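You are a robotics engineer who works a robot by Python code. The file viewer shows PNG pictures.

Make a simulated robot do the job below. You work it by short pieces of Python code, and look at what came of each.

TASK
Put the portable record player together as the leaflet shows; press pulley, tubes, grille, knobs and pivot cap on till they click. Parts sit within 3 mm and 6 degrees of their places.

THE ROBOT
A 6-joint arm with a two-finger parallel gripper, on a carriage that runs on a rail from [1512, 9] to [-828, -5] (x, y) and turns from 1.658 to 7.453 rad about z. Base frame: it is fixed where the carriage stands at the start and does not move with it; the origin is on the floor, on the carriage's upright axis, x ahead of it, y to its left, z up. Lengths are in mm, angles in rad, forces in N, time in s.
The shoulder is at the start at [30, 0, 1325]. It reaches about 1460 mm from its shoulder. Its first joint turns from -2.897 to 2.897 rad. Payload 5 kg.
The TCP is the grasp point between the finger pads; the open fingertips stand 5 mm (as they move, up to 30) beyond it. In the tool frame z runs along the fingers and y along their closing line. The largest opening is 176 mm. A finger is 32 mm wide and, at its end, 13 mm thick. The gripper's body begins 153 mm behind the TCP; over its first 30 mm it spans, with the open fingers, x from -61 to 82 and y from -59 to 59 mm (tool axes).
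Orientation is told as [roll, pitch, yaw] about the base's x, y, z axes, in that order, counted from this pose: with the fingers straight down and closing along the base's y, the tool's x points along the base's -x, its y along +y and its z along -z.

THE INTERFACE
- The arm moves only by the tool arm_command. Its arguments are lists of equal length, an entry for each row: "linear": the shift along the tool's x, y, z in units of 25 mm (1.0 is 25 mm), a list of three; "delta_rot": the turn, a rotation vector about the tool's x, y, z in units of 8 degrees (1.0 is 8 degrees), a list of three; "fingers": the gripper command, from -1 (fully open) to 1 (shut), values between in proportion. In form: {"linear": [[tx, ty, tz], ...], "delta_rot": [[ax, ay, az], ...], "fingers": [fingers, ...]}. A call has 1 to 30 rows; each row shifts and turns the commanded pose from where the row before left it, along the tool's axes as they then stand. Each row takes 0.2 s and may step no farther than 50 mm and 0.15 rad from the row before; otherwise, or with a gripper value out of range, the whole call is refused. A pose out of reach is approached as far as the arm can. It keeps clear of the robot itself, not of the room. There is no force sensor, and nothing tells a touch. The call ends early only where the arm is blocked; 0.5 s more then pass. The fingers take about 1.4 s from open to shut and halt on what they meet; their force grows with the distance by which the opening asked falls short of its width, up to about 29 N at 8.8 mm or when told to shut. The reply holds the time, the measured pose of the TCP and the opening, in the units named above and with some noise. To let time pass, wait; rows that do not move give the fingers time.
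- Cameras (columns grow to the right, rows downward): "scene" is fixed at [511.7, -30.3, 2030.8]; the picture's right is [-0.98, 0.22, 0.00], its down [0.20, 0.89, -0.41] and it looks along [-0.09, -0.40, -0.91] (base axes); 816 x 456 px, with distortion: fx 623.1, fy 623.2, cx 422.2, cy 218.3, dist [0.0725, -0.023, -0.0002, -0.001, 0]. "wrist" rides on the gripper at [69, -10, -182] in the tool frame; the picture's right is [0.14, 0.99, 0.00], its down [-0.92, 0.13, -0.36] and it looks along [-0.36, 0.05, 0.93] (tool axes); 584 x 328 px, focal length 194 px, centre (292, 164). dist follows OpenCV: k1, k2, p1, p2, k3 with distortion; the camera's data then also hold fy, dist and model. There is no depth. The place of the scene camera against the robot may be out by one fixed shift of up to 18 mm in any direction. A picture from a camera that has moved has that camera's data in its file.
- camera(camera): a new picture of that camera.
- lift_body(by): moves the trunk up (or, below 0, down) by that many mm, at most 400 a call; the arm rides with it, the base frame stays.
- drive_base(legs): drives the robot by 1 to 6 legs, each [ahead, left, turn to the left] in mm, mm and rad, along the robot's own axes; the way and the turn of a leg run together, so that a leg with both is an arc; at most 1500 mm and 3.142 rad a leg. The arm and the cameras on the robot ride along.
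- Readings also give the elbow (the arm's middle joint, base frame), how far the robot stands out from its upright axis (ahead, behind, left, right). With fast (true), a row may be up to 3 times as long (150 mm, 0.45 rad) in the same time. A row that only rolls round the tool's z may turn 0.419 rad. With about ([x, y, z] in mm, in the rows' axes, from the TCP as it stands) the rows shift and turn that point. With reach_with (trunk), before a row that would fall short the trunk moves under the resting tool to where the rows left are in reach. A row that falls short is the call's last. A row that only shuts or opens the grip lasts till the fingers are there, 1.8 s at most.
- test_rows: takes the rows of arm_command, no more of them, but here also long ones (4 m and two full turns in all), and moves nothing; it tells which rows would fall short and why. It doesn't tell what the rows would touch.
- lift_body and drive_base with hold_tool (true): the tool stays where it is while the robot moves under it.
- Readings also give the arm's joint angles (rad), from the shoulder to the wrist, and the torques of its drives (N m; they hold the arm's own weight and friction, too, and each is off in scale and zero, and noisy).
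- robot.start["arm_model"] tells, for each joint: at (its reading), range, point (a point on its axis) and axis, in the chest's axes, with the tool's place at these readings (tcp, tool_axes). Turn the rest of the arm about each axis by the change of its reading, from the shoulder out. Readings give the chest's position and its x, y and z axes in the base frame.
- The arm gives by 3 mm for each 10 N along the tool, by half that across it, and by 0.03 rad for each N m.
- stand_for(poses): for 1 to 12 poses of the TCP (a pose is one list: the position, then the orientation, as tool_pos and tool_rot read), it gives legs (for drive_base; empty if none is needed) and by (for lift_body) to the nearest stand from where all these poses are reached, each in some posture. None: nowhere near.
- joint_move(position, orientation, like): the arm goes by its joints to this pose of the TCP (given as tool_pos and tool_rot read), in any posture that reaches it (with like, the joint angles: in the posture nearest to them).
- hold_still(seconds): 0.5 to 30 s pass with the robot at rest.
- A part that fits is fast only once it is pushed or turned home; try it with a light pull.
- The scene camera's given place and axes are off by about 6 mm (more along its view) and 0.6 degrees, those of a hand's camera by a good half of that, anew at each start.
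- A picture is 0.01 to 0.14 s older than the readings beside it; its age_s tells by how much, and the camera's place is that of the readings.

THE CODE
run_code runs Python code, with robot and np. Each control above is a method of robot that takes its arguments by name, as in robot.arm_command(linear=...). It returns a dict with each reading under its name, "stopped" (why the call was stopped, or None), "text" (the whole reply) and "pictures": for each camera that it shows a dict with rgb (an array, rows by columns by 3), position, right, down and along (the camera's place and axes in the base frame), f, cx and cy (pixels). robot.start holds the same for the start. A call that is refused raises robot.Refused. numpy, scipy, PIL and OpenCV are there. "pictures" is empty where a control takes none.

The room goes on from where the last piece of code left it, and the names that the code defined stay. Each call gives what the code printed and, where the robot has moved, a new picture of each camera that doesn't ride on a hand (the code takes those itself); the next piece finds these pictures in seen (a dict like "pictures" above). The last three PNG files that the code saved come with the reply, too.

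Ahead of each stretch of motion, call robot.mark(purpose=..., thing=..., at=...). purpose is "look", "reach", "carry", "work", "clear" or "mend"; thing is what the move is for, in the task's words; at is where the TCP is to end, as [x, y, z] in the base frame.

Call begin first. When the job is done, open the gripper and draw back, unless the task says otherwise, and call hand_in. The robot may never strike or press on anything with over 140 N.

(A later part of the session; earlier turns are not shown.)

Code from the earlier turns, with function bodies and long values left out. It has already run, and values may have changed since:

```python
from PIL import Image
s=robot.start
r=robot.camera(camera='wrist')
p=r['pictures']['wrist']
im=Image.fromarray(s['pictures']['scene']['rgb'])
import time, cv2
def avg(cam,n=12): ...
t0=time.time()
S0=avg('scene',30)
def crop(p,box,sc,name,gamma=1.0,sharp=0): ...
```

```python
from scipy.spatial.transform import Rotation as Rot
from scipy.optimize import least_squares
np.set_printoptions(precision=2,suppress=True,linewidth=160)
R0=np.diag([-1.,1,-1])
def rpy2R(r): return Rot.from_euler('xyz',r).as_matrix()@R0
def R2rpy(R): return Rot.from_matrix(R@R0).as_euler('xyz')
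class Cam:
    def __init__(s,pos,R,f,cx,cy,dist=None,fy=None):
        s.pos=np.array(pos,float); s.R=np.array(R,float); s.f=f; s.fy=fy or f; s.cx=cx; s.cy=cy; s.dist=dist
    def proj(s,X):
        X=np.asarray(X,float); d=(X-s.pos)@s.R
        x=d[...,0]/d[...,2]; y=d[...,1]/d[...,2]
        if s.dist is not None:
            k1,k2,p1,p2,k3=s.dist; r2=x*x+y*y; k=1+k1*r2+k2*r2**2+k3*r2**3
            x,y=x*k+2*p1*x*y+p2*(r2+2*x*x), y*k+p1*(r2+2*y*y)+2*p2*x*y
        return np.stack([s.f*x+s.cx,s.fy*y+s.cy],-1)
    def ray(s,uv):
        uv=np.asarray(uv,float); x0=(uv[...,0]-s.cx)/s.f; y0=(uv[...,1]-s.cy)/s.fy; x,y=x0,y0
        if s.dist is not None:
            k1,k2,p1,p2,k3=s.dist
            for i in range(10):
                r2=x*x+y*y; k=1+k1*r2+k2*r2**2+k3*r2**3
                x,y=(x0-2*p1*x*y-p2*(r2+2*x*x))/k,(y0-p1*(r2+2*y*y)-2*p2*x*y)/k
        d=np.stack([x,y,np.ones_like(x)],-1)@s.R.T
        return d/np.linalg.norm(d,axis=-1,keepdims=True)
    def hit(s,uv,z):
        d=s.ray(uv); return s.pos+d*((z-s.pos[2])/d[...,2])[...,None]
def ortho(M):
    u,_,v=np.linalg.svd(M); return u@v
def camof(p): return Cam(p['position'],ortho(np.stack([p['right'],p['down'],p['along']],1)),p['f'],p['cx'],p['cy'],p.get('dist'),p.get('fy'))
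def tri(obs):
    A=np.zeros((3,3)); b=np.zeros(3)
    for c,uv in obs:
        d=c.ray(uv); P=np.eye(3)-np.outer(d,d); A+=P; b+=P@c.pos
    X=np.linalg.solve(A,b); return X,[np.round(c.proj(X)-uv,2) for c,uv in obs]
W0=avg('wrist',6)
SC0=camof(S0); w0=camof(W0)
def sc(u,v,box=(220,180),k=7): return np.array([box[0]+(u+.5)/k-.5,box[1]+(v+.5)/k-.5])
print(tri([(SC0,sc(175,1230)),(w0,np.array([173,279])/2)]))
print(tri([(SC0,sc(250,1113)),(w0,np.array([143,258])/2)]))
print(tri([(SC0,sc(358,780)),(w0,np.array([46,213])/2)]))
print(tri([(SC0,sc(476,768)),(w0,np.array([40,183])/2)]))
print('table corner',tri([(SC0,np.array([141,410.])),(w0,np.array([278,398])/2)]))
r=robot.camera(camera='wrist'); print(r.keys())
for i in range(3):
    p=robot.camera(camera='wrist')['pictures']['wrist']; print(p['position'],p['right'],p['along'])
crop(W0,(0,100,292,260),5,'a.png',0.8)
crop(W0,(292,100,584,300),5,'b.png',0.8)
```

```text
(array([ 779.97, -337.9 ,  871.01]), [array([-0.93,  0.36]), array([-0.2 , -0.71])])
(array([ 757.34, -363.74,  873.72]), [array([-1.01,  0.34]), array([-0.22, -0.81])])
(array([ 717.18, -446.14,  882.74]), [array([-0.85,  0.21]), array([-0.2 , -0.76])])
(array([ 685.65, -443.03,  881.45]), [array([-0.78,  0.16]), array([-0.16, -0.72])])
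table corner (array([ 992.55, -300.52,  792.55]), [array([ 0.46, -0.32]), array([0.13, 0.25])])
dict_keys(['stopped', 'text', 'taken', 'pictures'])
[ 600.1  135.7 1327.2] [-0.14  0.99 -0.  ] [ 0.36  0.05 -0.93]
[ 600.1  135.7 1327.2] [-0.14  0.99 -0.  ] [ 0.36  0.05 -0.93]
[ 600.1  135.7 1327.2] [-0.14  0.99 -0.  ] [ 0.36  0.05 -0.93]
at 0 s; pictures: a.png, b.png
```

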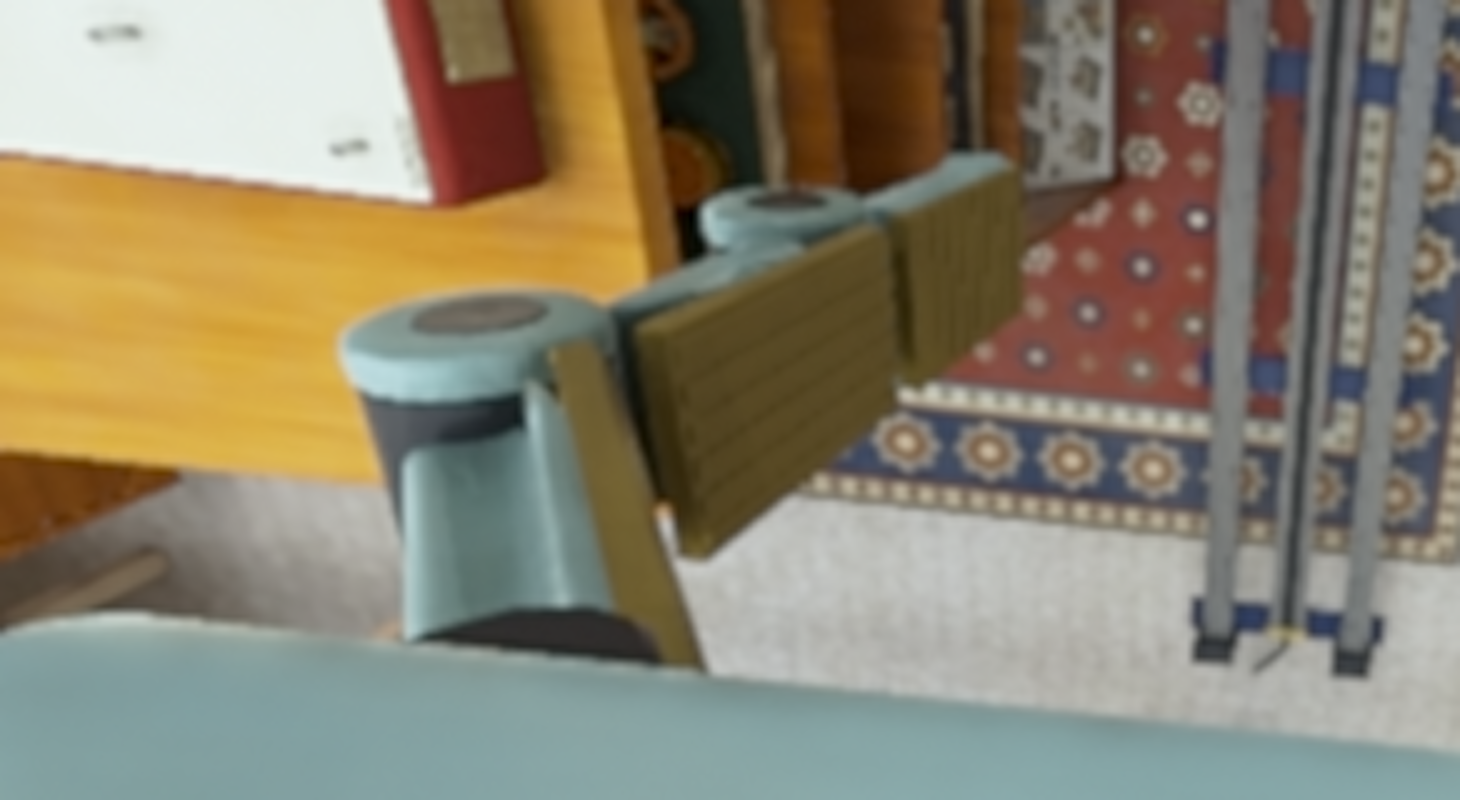

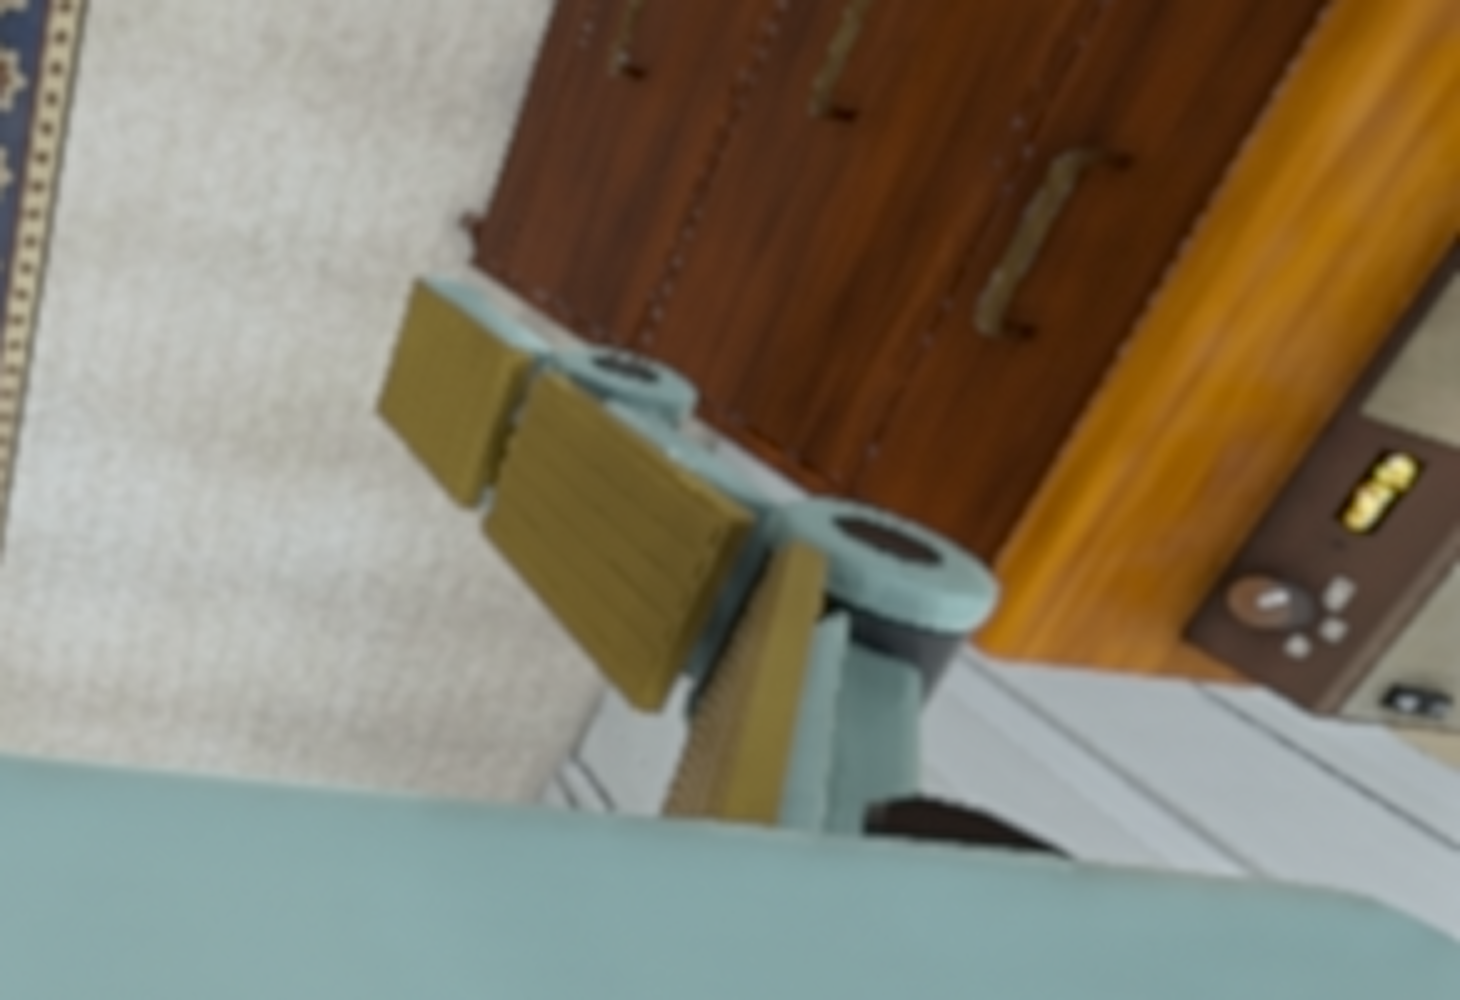

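```python
pts={'idler':((543.3,199),845),'pulley':((504,226),845),'bush':((625.5,259),835),'platter':((445.6,130),860),'mat':((516.6,117.5),860),'adapter':((489,260),845),'record':((587,102),860),
'tube1':((486,201.5),880),'tube2':((555,270),880),'speaker':((452,265),860),'grille':((548,97),840),'knob1':((577,222),850),'knob2':((617.5,174),850),'teal':((660,249),835),'rest':((686,207),880),'pillar':((653,139.5),875),
'armhub':((480.6,182),865),'armtip':((551,167),855),'cap':((654,163),845),'head':((607,220),845),'cw':((675,182),840),'peg':((614,228),845),'ring1':((582,164.5),835),'ring2':((609,158),835)}
for k,(uv,z) in pts.items(): print(k,SC0.hit(np.array(uv,float),z))
for k,uv in {'c1':(78,327),'c2':(1300,85),'c3':(1495,935),'c4':(175,1230),'spindle':(487,630),'pivot':(945,320),'rest':(1004,628),'t1':(1112,240),'t2':(1260,210),'spk':(1262,545),'tone':(1233,885),'vol':(1407,850),'speed':(252,1120),'idl':(362,788),'pul':(479,775)}.items(): print(k,SC0.hit(sc(*uv),870))
for uv in [(141,410),(722,282),(619,42),(130,132),(163,202),(367,176)]: print(uv,SC0.hit(np.array(uv,float),825))
for uv in [(107,64),(343,37)]:
    print([SC0.hit(np.array(uv,float),z) for z in (1000,1050,1100)])
def RY(deg): return rpy2R([0,0,np.radians(deg)])
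poses=[[30,-330,860,0,0,-np.pi/2],[150,-300,860,0,0,-np.pi/2],[760,-360,900,0,0,-np.pi/2],[680,-500,900,0,0,-np.pi/2],[130,-650,880,0,0,-np.pi/2],[30,-550,1000,0,0,-np.pi/2],[150,-300,1000,0,0,-np.pi/2]]
print(robot.stand_for(poses=poses))
```

```text
idler [ 137.76 -536.81  845.  ]
pulley [ 235.16 -494.83  845.  ]
bush [  12.57 -375.28  835.  ]
platter [ 302.19 -738.13  860.  ]
mat [ 141.55 -735.23  860.  ]
adapter [ 284.9  -429.11  845.  ]
record [ -22.08 -739.77  860.  ]
tube1 [ 264.56 -541.78  880.  ]
tube2 [ 171.83 -369.81  880.  ]
speaker [ 362.39 -429.72  860.  ]
grille [  50.55 -784.5   840.  ]
knob1 [  87.3  -469.08  850.  ]
knob2 [ -31.31 -557.22  850.  ]
teal [ -62.79 -381.01  835.  ]
rest [-124.92 -442.4   880.  ]
pillar [-120.75 -608.57  875.  ]
armhub [ 260.74 -594.89  865.  ]
armtip [ 102.67 -601.92  855.  ]
cap [-118.23 -567.8   845.  ]
head [  23.91 -461.93  845.  ]
cw [-147.08 -516.88  840.  ]
peg [  16.02 -441.73  845.  ]
ring1 [  28.44 -602.87  835.  ]
ring2 [ -33.65 -605.43  835.  ]
c1 [ 779.68 -603.88  870.  ]
c2 [ 420.5 -604.4  870. ]
c3 [ 421.74 -339.56  870.  ]
c4 [ 778.5  -338.45  870.  ]
spindle [ 677.75 -486.55  870.  ]
pivot [ 536.55 -552.16  870.  ]
rest [ 536.67 -455.59  870.  ]
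t1 [ 484.56 -566.75  870.  ]
t2 [ 440.38 -566.86  870.  ]
spk [ 460.95 -464.18  870.  ]
tone [ 488.67 -368.78  870.  ]
vol [ 440.02 -368.1   870.  ]
speed [ 755.93 -363.05  870.  ]
idl [ 717.02 -448.29  870.  ]
pul [ 685.33 -444.96  870.  ]
(141, 410) [ 980.77 -293.05  825.  ]
(722, 282) [-160.33 -291.29  825.  ]
(619, 42) [-165.84 -906.93  825.  ]
(130, 132) [ 982.82 -902.63  825.  ]
(163, 202) [ 922.64 -712.97  825.  ]
(367, 176) [ 490.69 -682.2   825.  ]
[array([ 951.47, -945.11, 1000.  ]), array([ 930.14, -900.73, 1050.  ]), array([ 908.81, -856.36, 1100.  ])]
[array([ 482.71, -916.87, 1000.  ]), array([ 484.11, -873.86, 1050.  ]), array([ 485.52, -830.86, 1100.  ])]
{'stopped': None, 'text': 'legs: [[444.0, 2.7, 0.0]]\nby: 0.0', 'legs': [[444.0, 2.7, 0.0]], 'by': 0.0, 'pictures': {}}
at 0 s; pictures: scene
```

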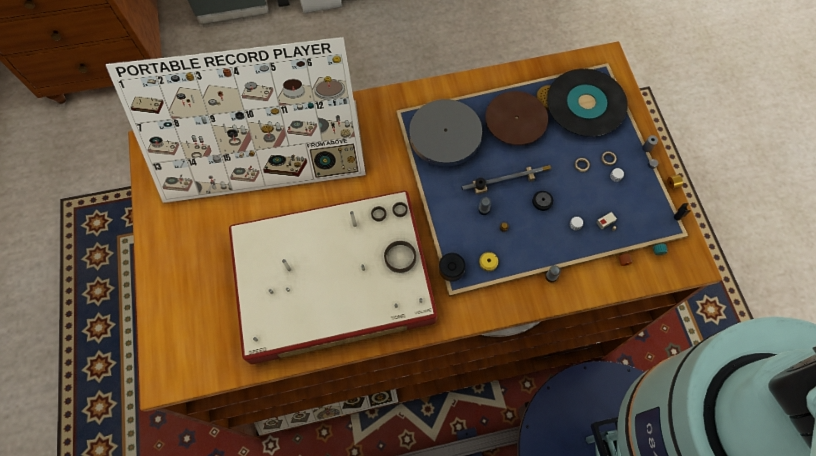

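```python
from scipy.spatial.transform import Slerp
import pickle
CMD={'p':np.array([667.9,147.3,1144.8]),'R':R0.copy(),'f':-1.0}
LAST=dict(robot.start); VIEWS=[]; LOG=[]
def w2f(w): return float(np.clip(1-w/88.,-1,1))
def plan(wps,v=45.,wmax=0.135,acc=18.,vend=None,blend=40.):
    """wps: list of (p,R,width or None); corners are rounded; returns list of (p,R,f)"""
    P=[CMD['p']];Rs=[CMD['R']];F=[CMD['f']]
    for w in wps:
        P.append(np.array(w[0],float)); Rs.append(Rs[-1] if len(w)<2 or w[1] is None else w[1])
        F.append(F[-1] if len(w)<3 or w[2] is None else (w[2][0] if isinstance(w[2],tuple) else w2f(w[2])))
    L=[0]
    for i in range(1,len(P)):
        a=np.linalg.norm(Rot.from_matrix(Rs[i-1].T@Rs[i]).as_rotvec())
        L.append(L[-1]+max(np.linalg.norm(P[i]-P[i-1]),a*v/wmax,1e-3))
    L=np.array(L); P=np.array(P); sl=Slerp(L,Rot.from_matrix(np.array(Rs)))
    def at(s):
        p=np.array([np.interp(s,L,P[:,k]) for k in range(3)])
        for i in range(1,len(L)-1):
            b=min(blend,(L[i]-L[i-1])*0.5,(L[i+1]-L[i])*0.5)
            if abs(s-L[i])<b:
                t=(s-L[i]+b)/(2*b)
                A=np.array([np.interp(L[i]-b,L,P[:,k]) for k in range(3)]);B=np.array([np.interp(L[i]+b,L,P[:,k]) for k in range(3)])
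                p=(1-t)**2*A+2*t*(1-t)*P[i]+t*t*B
        return p,sl(np.clip(s,0,L[-1])).as_matrix(),float(np.interp(s,L,F))
    T=L[-1]; n=1; ve=min(v,acc*0.6) if vend is None else vend
    while True:
        k=np.arange(n); st=np.minimum(np.minimum(v,acc*(k+0.8)),ve+acc*(n-1-k))
        if st.sum()>=T: break
        n+=1
    ss=np.cumsum(st)*T/st.sum()
    return [at(s) for s in ss]
def torows(path):
    p,R=CMD['p'],CMD['R']; lin=[];rot=[];fi=[]
    for q,Q,f in path:
        lin.append((R.T@(q-p)/25).tolist()); rot.append((Rot.from_matrix(R.T@Q).as_rotvec()/np.radians(8)).tolist()); fi.append(float(np.clip(f,-1,1))); p,R=q,Q
    return dict(linear=lin,delta_rot=rot,fingers=fi)
def run(path,quiet=False):
    global LAST
    for i in range(0,len(path),30):
        part=path[i:i+30]
        r=robot.arm_command(**torows(part))
        CMD['p'],CMD['R'],CMD['f']=part[-1][0].copy(),part[-1][1].copy(),part[-1][2]
        LAST=r; LOG.append((dict(CMD),{k:v for k,v in r.items() if k!='pictures'}))
        if r['stopped']: print('STOPPED',r['text']); break
    if not quiet: rep()
    return r
def rep():
    r=LAST; e=np.array(r['tool_pos'])-CMD['p']; er=Rot.from_matrix(rpy2R(r['tool_rot'])@CMD['R'].T).as_rotvec()
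    print('t',r['t'],'pos',r['tool_pos'],'err',np.round(e,1),'rerr mrad',np.round(er*1000),'w',r['width'],'tq',r['joint torques'])
def go(wps,quiet=False,**k): return run(plan(wps,**k),quiet)
def test(wps,**k):
    path=plan(wps,**k); r=robot.test_rows(**torows(path[:30])); print(len(path),r['text']); return r
def look(n=3,scene=False):
    p=avg('wrist',n); p['rd']={k:v for k,v in LAST.items() if k!='pictures'}; p['cmd']=dict(CMD); VIEWS.append(p)
    Rm=rpy2R(LAST['tool_rot']); print('view',len(VIEWS)-1,'cam in tool',Rm.T@(p['position']-np.array(LAST['tool_pos'])))
    return p
W0['rd']={k:v for k,v in LAST.items() if k!='pictures'}; W0['cmd']=dict(CMD); VIEWS.append(W0)
wp=[([660,-400,1010],RY(-50),120)]
test(wp)
robot.mark(purpose='reach',thing='pulley',at=[660,-400,1010])
r=go(wp); print(r['text']); print(r['pictures'].keys())
p=look(); crop(p,(0,0,584,328),3,'a.png',0.9)
```

```text
15 every row is in reach
t 4.0 pos [658.9, -399.9, 1010.0] err [-1.1  0.1  0. ] rerr mrad [ 3. -0.  1.] w 120.0 tq [3.03, -65.6, 6.94, -14.96, 0.44, 0.1, 0.63]
t: 4.0
tool_pos: [658.9, -399.9, 1010.0]
tool_rot: [0.002, 0.002, -0.872]
width: 120.0
joint angles: [0.567, 0.801, 0.0, 1.881, 0.009, 0.463, 0.298]
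joint torques: [3.03, -65.6, 6.94, -14.96, 0.44, 0.1, 0.63]
elbow: [450.1, -267.3, 1742.8]
joints allow a turn about the tool's z of: [2.618, -3.316]
trunk travel left (down, up): [-292.0, 58.0]
robot x, y, heading: [-1.1, -5.5, 0.003]
stands out: [1742.0, 1059.0, 308.0, 469.0]
chest position: [0.1, -0.2, 1324.2]
chest axes: [[1.0, 0.0, 0.0], [0.0, 1.0, -0.0001], [0.0, 0.0001, 1.0]]
dict_keys([])
view 1 cam in tool [  68.11   -9.07 -182.18]
at 4 s; pictures: scene, a.png
```

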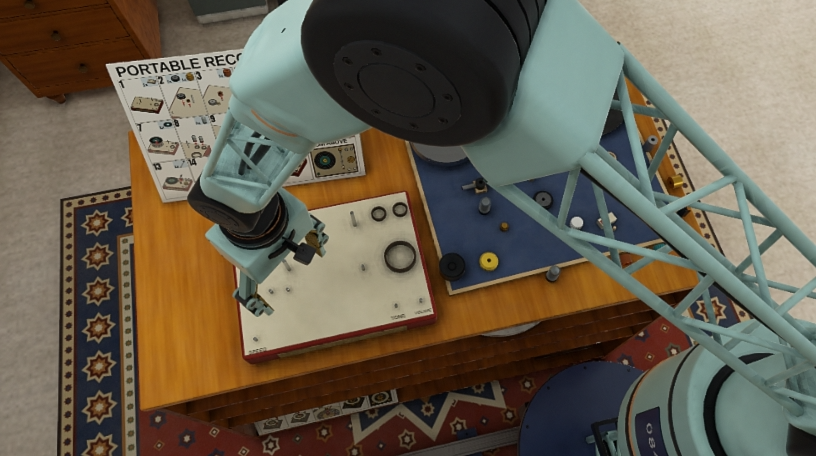

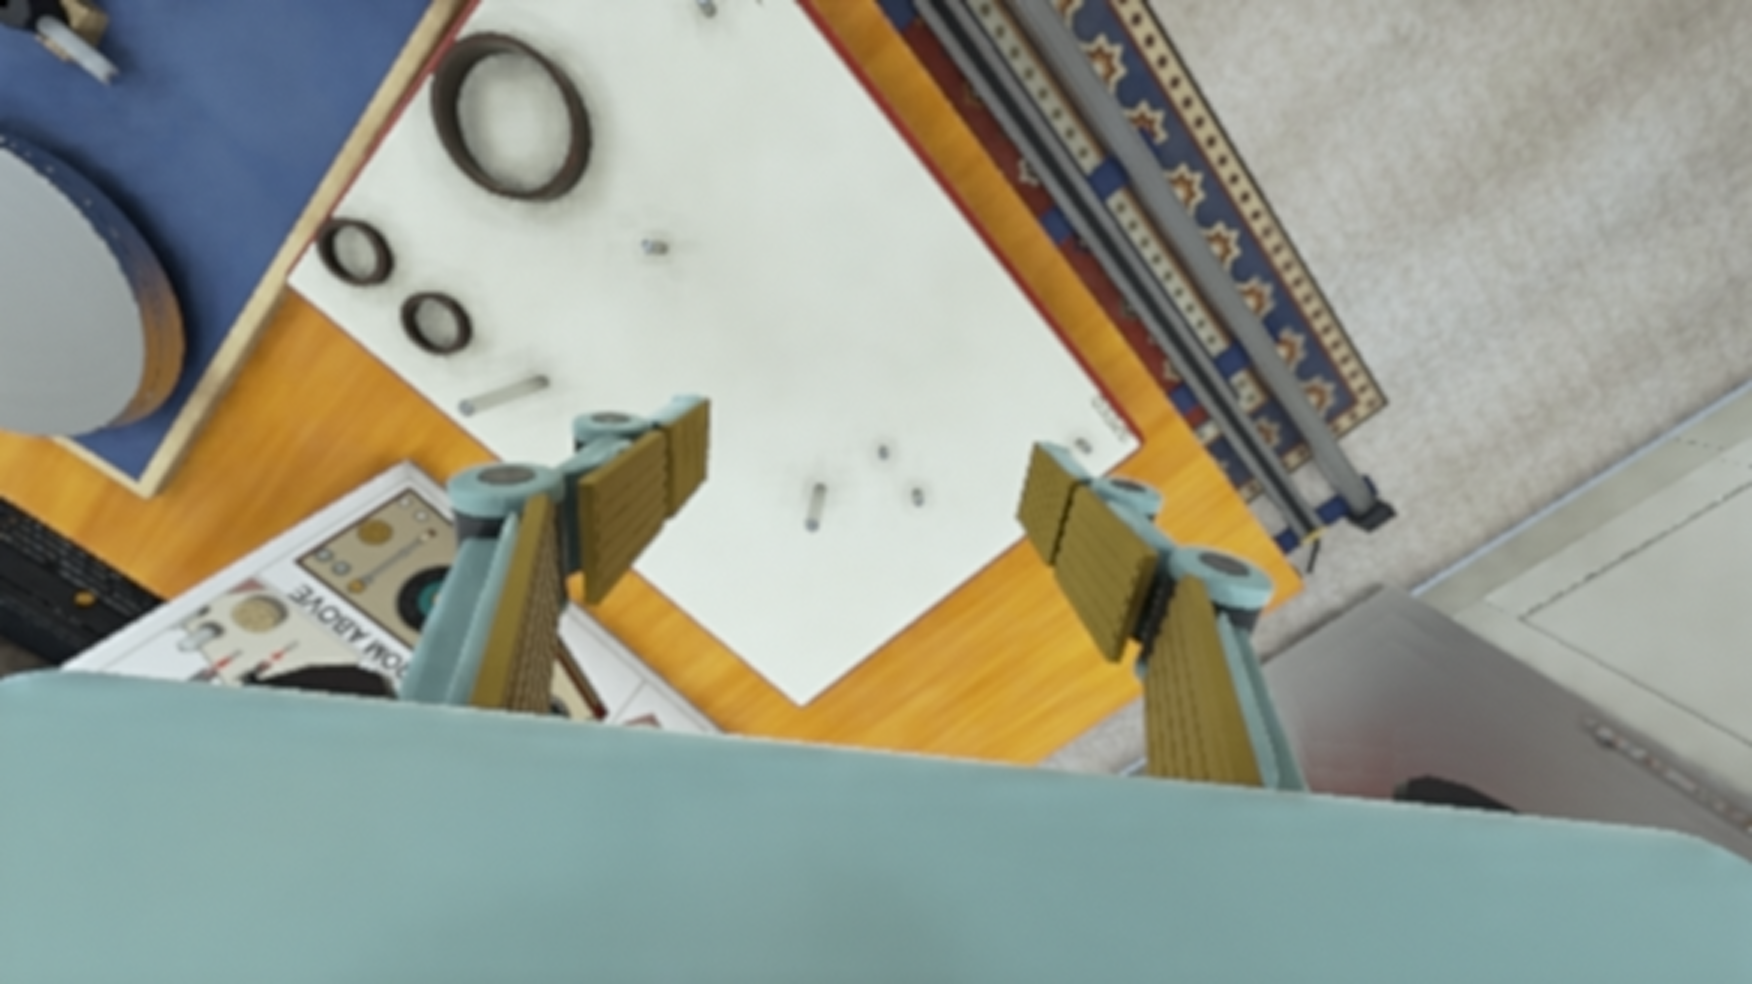

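```python
robot.mark(purpose='reach',thing='pulley',at=[480,-520,1000])
r=go([([480,-520,1000],RY(-95),80)]); p=look(); crop(p,(0,0,584,328),3,'a.png',0.9)
for v in VIEWS:
    c=camof(v); Rc=v['cmd']['R']
    print(Rc.T@(c.pos-v['cmd']['p']), np.round((Rc.T@c.R).T.ravel(),4).tolist())
```

```text
t 6.4 pos [478.8, -519.8, 1002.6] err [-1.2  0.2  2.6] rerr mrad [ 2. -2. -1.] w 79.9 tq [1.75, -61.32, 6.51, -14.58, 0.34, -0.14, 0.6]
view 2 cam in tool [  67.03   -7.54 -181.68]
[  67.8  -11.6 -182.4] [0.1381, 0.9904, 0.0006, -0.9229, 0.1289, -0.3627, -0.3593, 0.0496, 0.9319]
[  68.52  -10.25 -182.3 ] [0.1377, 0.9905, -0.0039, -0.9253, 0.1272, -0.3572, -0.3533, 0.0528, 0.934]
[  66.77   -9.05 -184.4 ] [0.1358, 0.9907, -0.0022, -0.9248, 0.126, -0.3591, -0.3555, 0.0508, 0.9333]
at 6 s; pictures: scene, a.png
```

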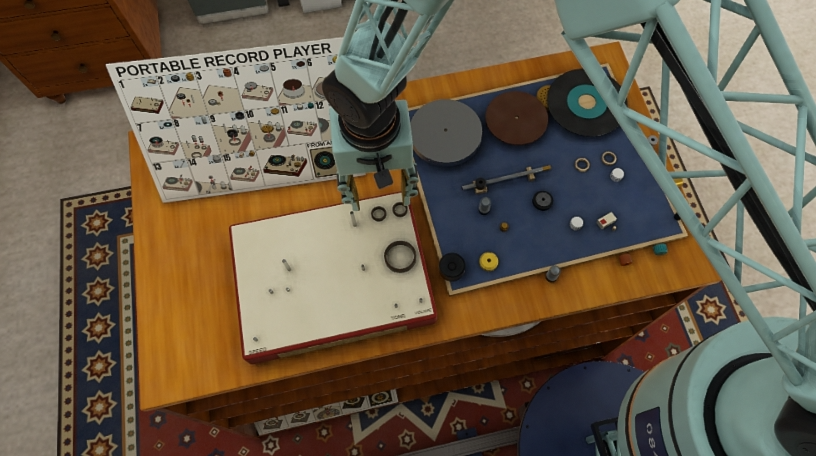

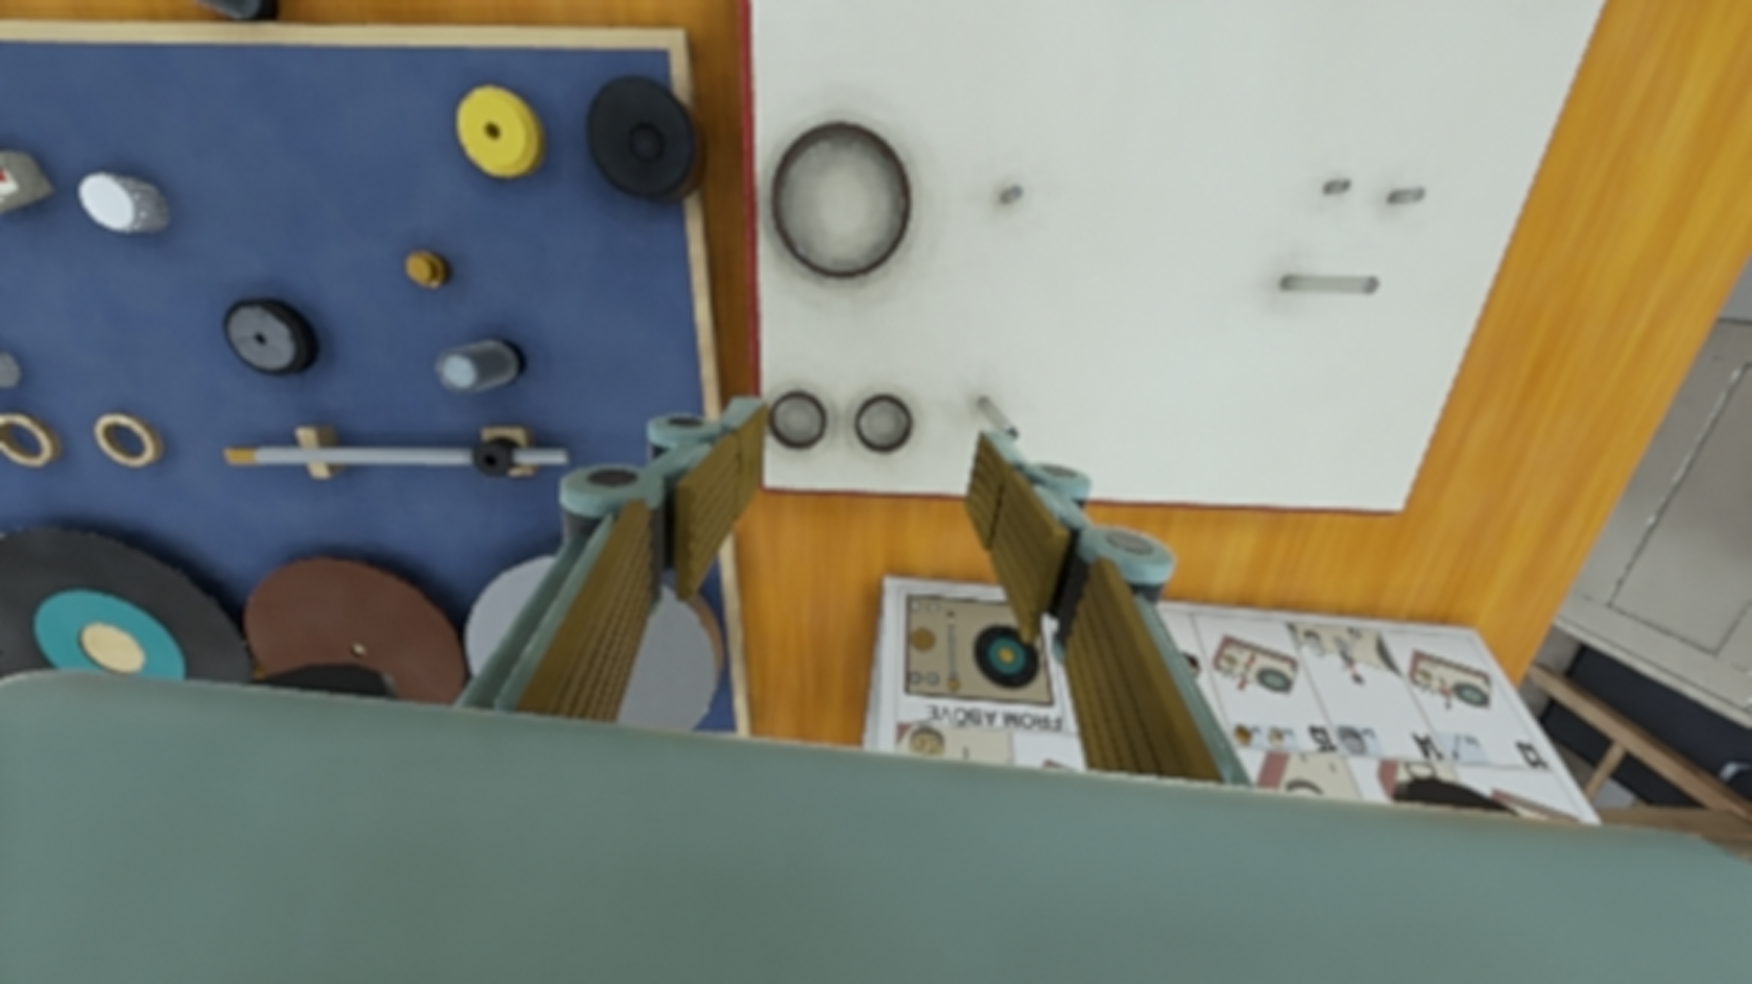

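```python
robot.mark(purpose='reach',thing='pulley',at=[235,-495,940])
r=go([([300,-500,985],RY(-125),50),([235,-495,940],RY(-140),40)]); p=look(); crop(p,(0,0,584,328),3,'a.png',0.9)
AM=robot.start['arm_model']
def fk(q,chest=(0,-0.3,1324.2)):
    R=np.eye(3); t=np.zeros(3)
    for i in range(7):
        ax=np.array(AM['axis'][i],float)
        if np.linalg.norm(ax)<0.5: continue
        ax/=np.linalg.norm(ax); Ri=Rot.from_rotvec(ax*(q[i]-AM['at'][i])).as_matrix(); pt=np.array(AM['point'][i])
        t=R@(pt-Ri@pt)+t; R=R@Ri
    return R@np.array(AM['tcp'])+t+np.array(chest), R@ortho(np.array(AM['tool_axes']).T)
for v in VIEWS:
    c=camof(v); Rc=v['cmd']['R']; pf,Rf=fk(v['rd']['joint angles'],v['rd']['chest position'])
    print(Rc.T@(c.pos-v['cmd']['p']), Rf.T@(c.pos-pf), np.round((Rf.T@c.R).T.ravel(),4).tolist(), pf-v['cmd']['p'],np.array(v['rd']['tool_pos'])-v['cmd']['p'],v['rd']['chest position'])
```

```text
t 8.5 pos [234.2, -495.8, 940.8] err [-0.8 -0.8  0.8] rerr mrad [-3. -3.  0.] w 40.6 tq [0.97, -55.69, 7.87, -6.18, 0.04, 0.28, 1.04]
view 3 cam in tool [  69.5    -9.72 -182.94]
[  67.8  -11.6 -182.4] [  67.6   -11.32 -181.9 ] [0.1381, 0.9904, 0.0005, -0.9228, 0.1289, -0.3632, -0.3598, 0.0497, 0.9317] [-0.29 -0.29  0.47] [0.4 0.  0.7] [0.0, -0.3, 1324.2]
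[  68.52  -10.25 -182.3 ] [  68.84   -9.91 -182.64] [0.1381, 0.9904, -0.0005, -0.9236, 0.1286, -0.3611, -0.3575, 0.0504, 0.9325] [-0.22  0.48 -0.62] [-1.1  0.1  0. ] [0.1, -0.2, 1324.2]
[  66.77   -9.05 -184.4 ] [  67.97   -9.39 -183.05] [0.1381, 0.9904, 0.0015, -0.9239, 0.1294, -0.36, -0.3567, 0.0484, 0.933] [ 0.73 -1.03  1.29] [-1.2  0.2  2.6] [-0.1, -0.2, 1324.2]
[  68.37  -10.38 -183.7 ] [  69.05   -9.26 -182.88] [0.1378, 0.9905, 0.0027, -0.9225, 0.1293, -0.3636, -0.3605, 0.0476, 0.9316] [-0.65 -0.45  0.92] [-0.8 -0.8  0.8] [0.0, -0.4, 1324.2]
at 9 s; pictures: scene, a.png
```

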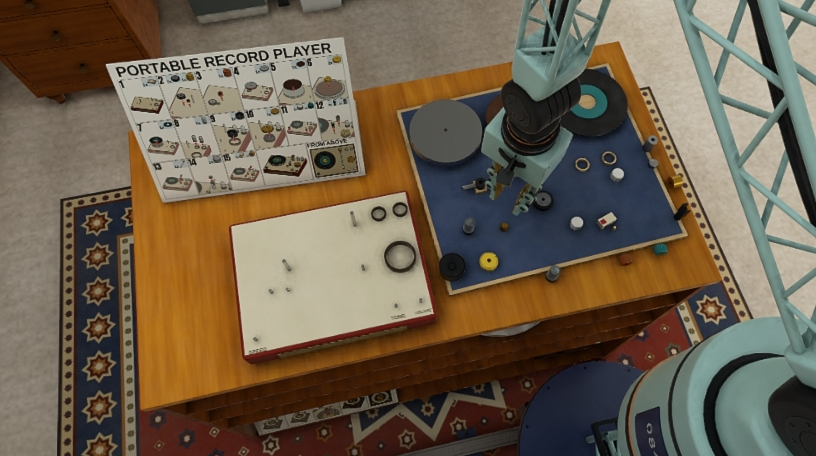

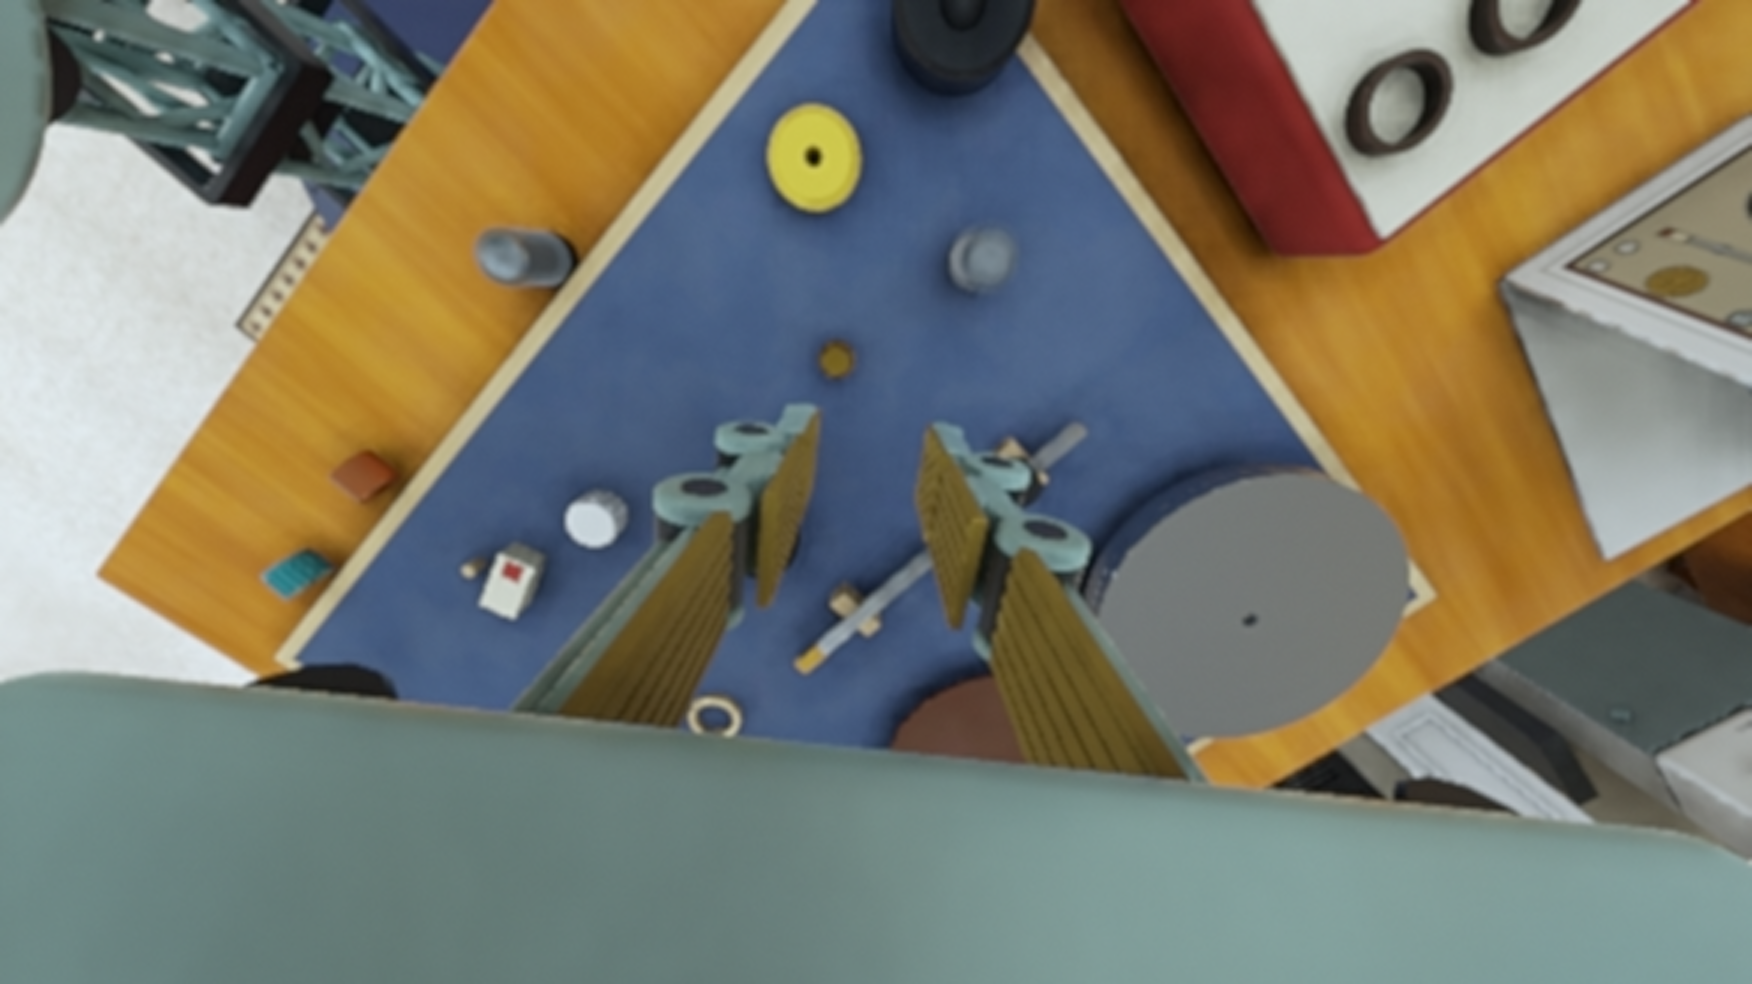

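```python
S1=avg('scene',4)
d=np.abs(S1['rgb']-S0['rgb']).max(2)
Image.fromarray(np.clip(d*4,0,255).astype(np.uint8)).resize((1632,912)).save('a.png')
def tiles(items,name,cols=4,size=400,gamma=0.85):
    out=[]
    for it in items:
        p,uv,h=it[:3]; im=(p['rgb'] if isinstance(p,dict) else p).astype(np.float32); k=size/(2*h)
        M=np.array([[k,0,size/2-k*uv[0]],[0,k,size/2-k*uv[1]]])
        c=cv2.warpAffine(im,M,(size,size),flags=cv2.INTER_CUBIC)
        c=(255*(np.clip(c,0,255)/255)**gamma).astype(np.uint8).copy()
        for ov in it[3:]:
            for q in np.asarray(ov).reshape(-1,2):
                x,y=M@np.array([q[0],q[1],1]); 
                if abs(x)<1e4 and abs(y)<1e4: cv2.circle(c,(int(round(x*16)),int(round(y*16))),20,(255,0,255),-1,cv2.LINE_AA,4)
        cv2.putText(c,'%.1f,%.1f h%g'%(uv[0],uv[1],h),(3,14),cv2.FONT_HERSHEY_SIMPLEX,0.45,(255,0,0),1)
        c[0,:]=0;c[:,0]=0
        out.append(c)
    while len(out)%cols: out.append(np.zeros_like(out[0]))
    Image.fromarray(np.vstack([np.hstack(out[i:i+cols]) for i in range(0,len(out),cols)])).save(name)
V=VIEWS
tiles([(V[1],(287,162),25),(V[1],(168,131),20),(V[1],(218,82),12),(V[1],(360,148),12),(V[2],(443,94),20),(V[2],(457,63),20),(V[2],(336,64),12),(V[2],(332,138),12),(V[2],(142,89),12),(V[3],(279,119),12),(S0,(504,226),8),(V[2],(89,112),22)],'b.png')
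crop(V[3],(520,40,584,120),14,'c.png',0.9,0.7)
```

```text
at 9 s; pictures: a.png, b.png, c.png
```

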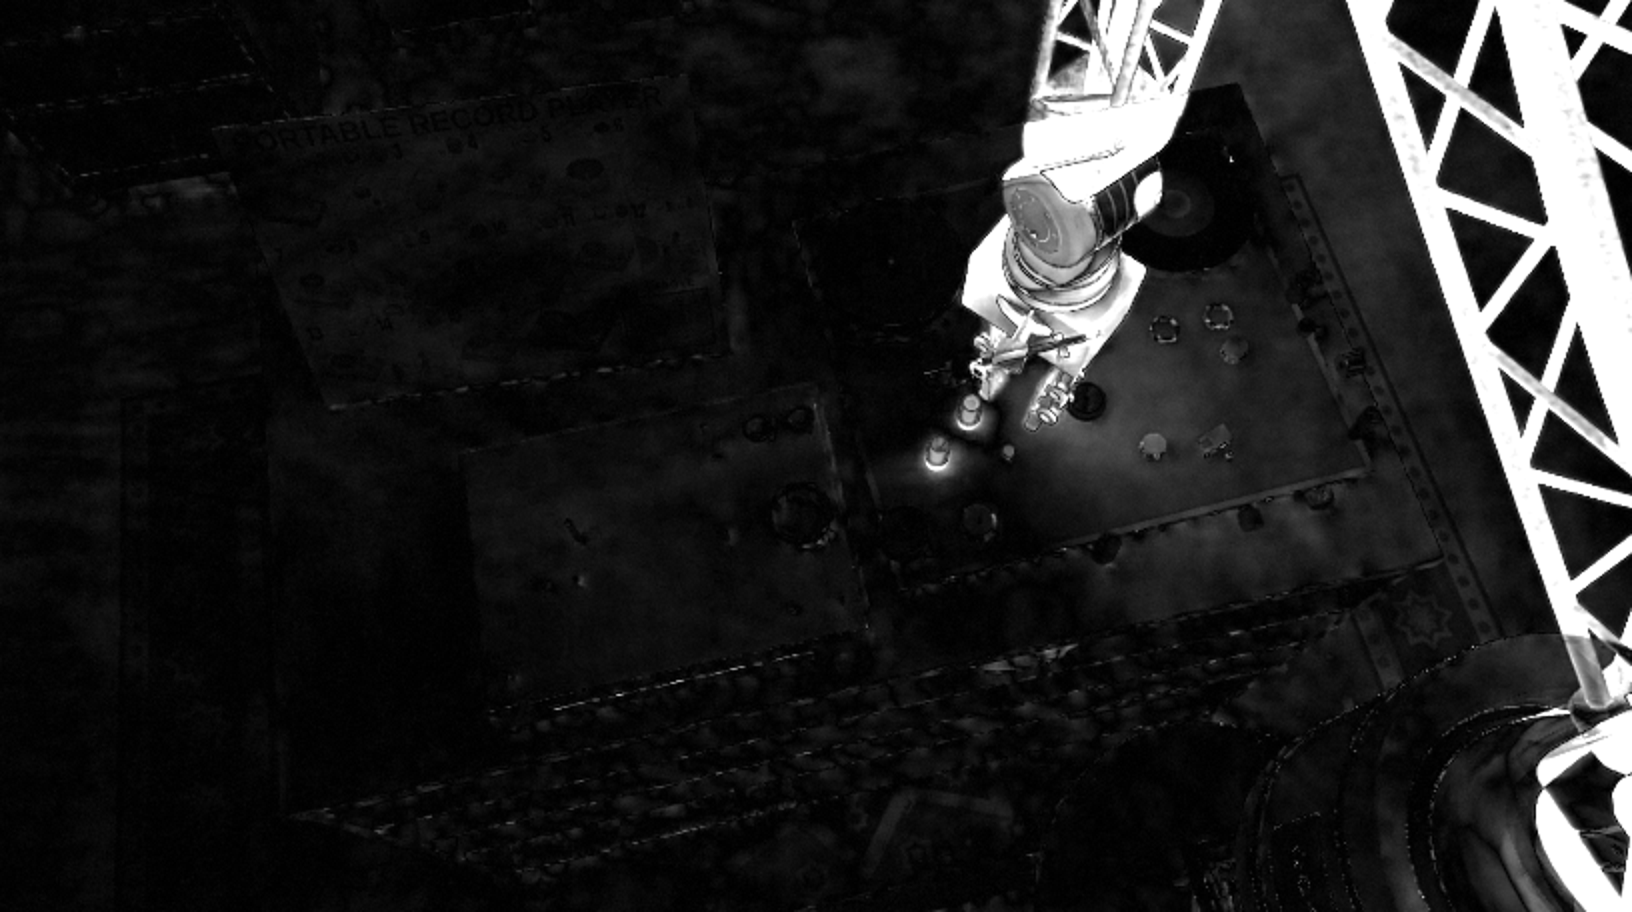

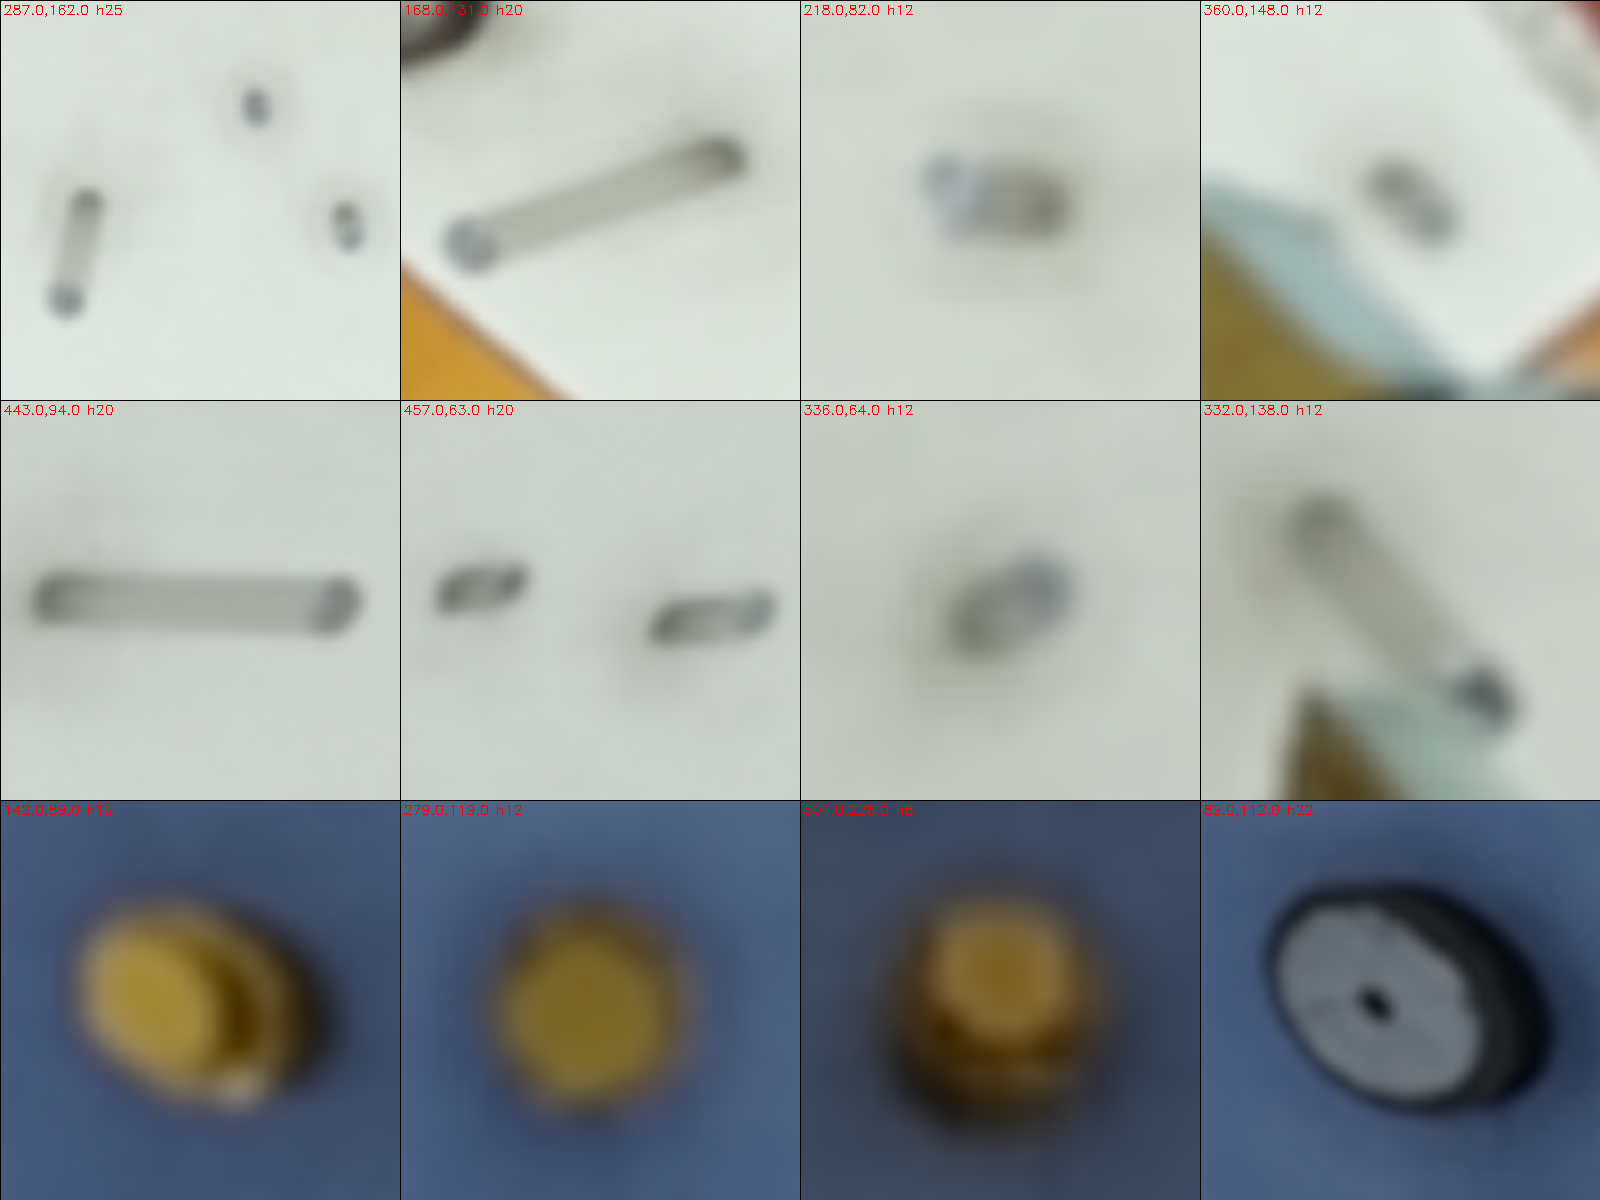

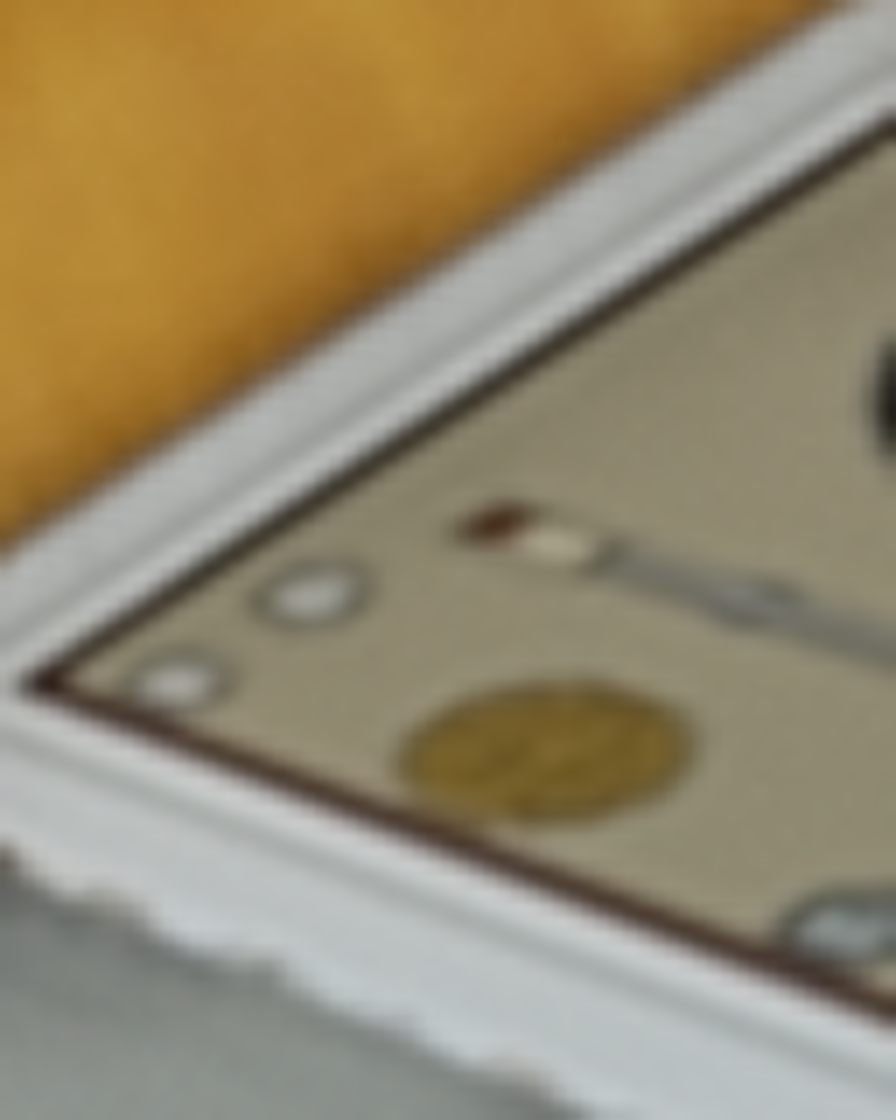

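```python
MNT_p=np.array([68.4,-9.9,-182.6]); MNT_R=ortho(np.array([[0.1381,0.9904,0],[-0.9232,0.129,-0.362],[-0.3586,0.05,0.932]]).T)
TC=Cam(MNT_p,MNT_R,194.3,291.5,163.5)
its=[]
for v in V[:4]:
    w=v['rd']['width']
    for s_ in (-1,1):
        c=TC.proj([0,s_*(w/2+3),0]); its.append((v,c,28))
tiles(its,'a.png',cols=4,size=480,gamma=0.7)
print([ (np.round(i[1],1)) for i in its])
```

```text
[array([200. , 149.8]), array([379.5, 173.3]), array([228.7, 153.6]), array([353. , 169.8]), array([249.1, 156.2]), array([333.7, 167.3]), array([268.8, 158.8]), array([314.7, 164.8])]
at 9 s; pictures: a.png
```

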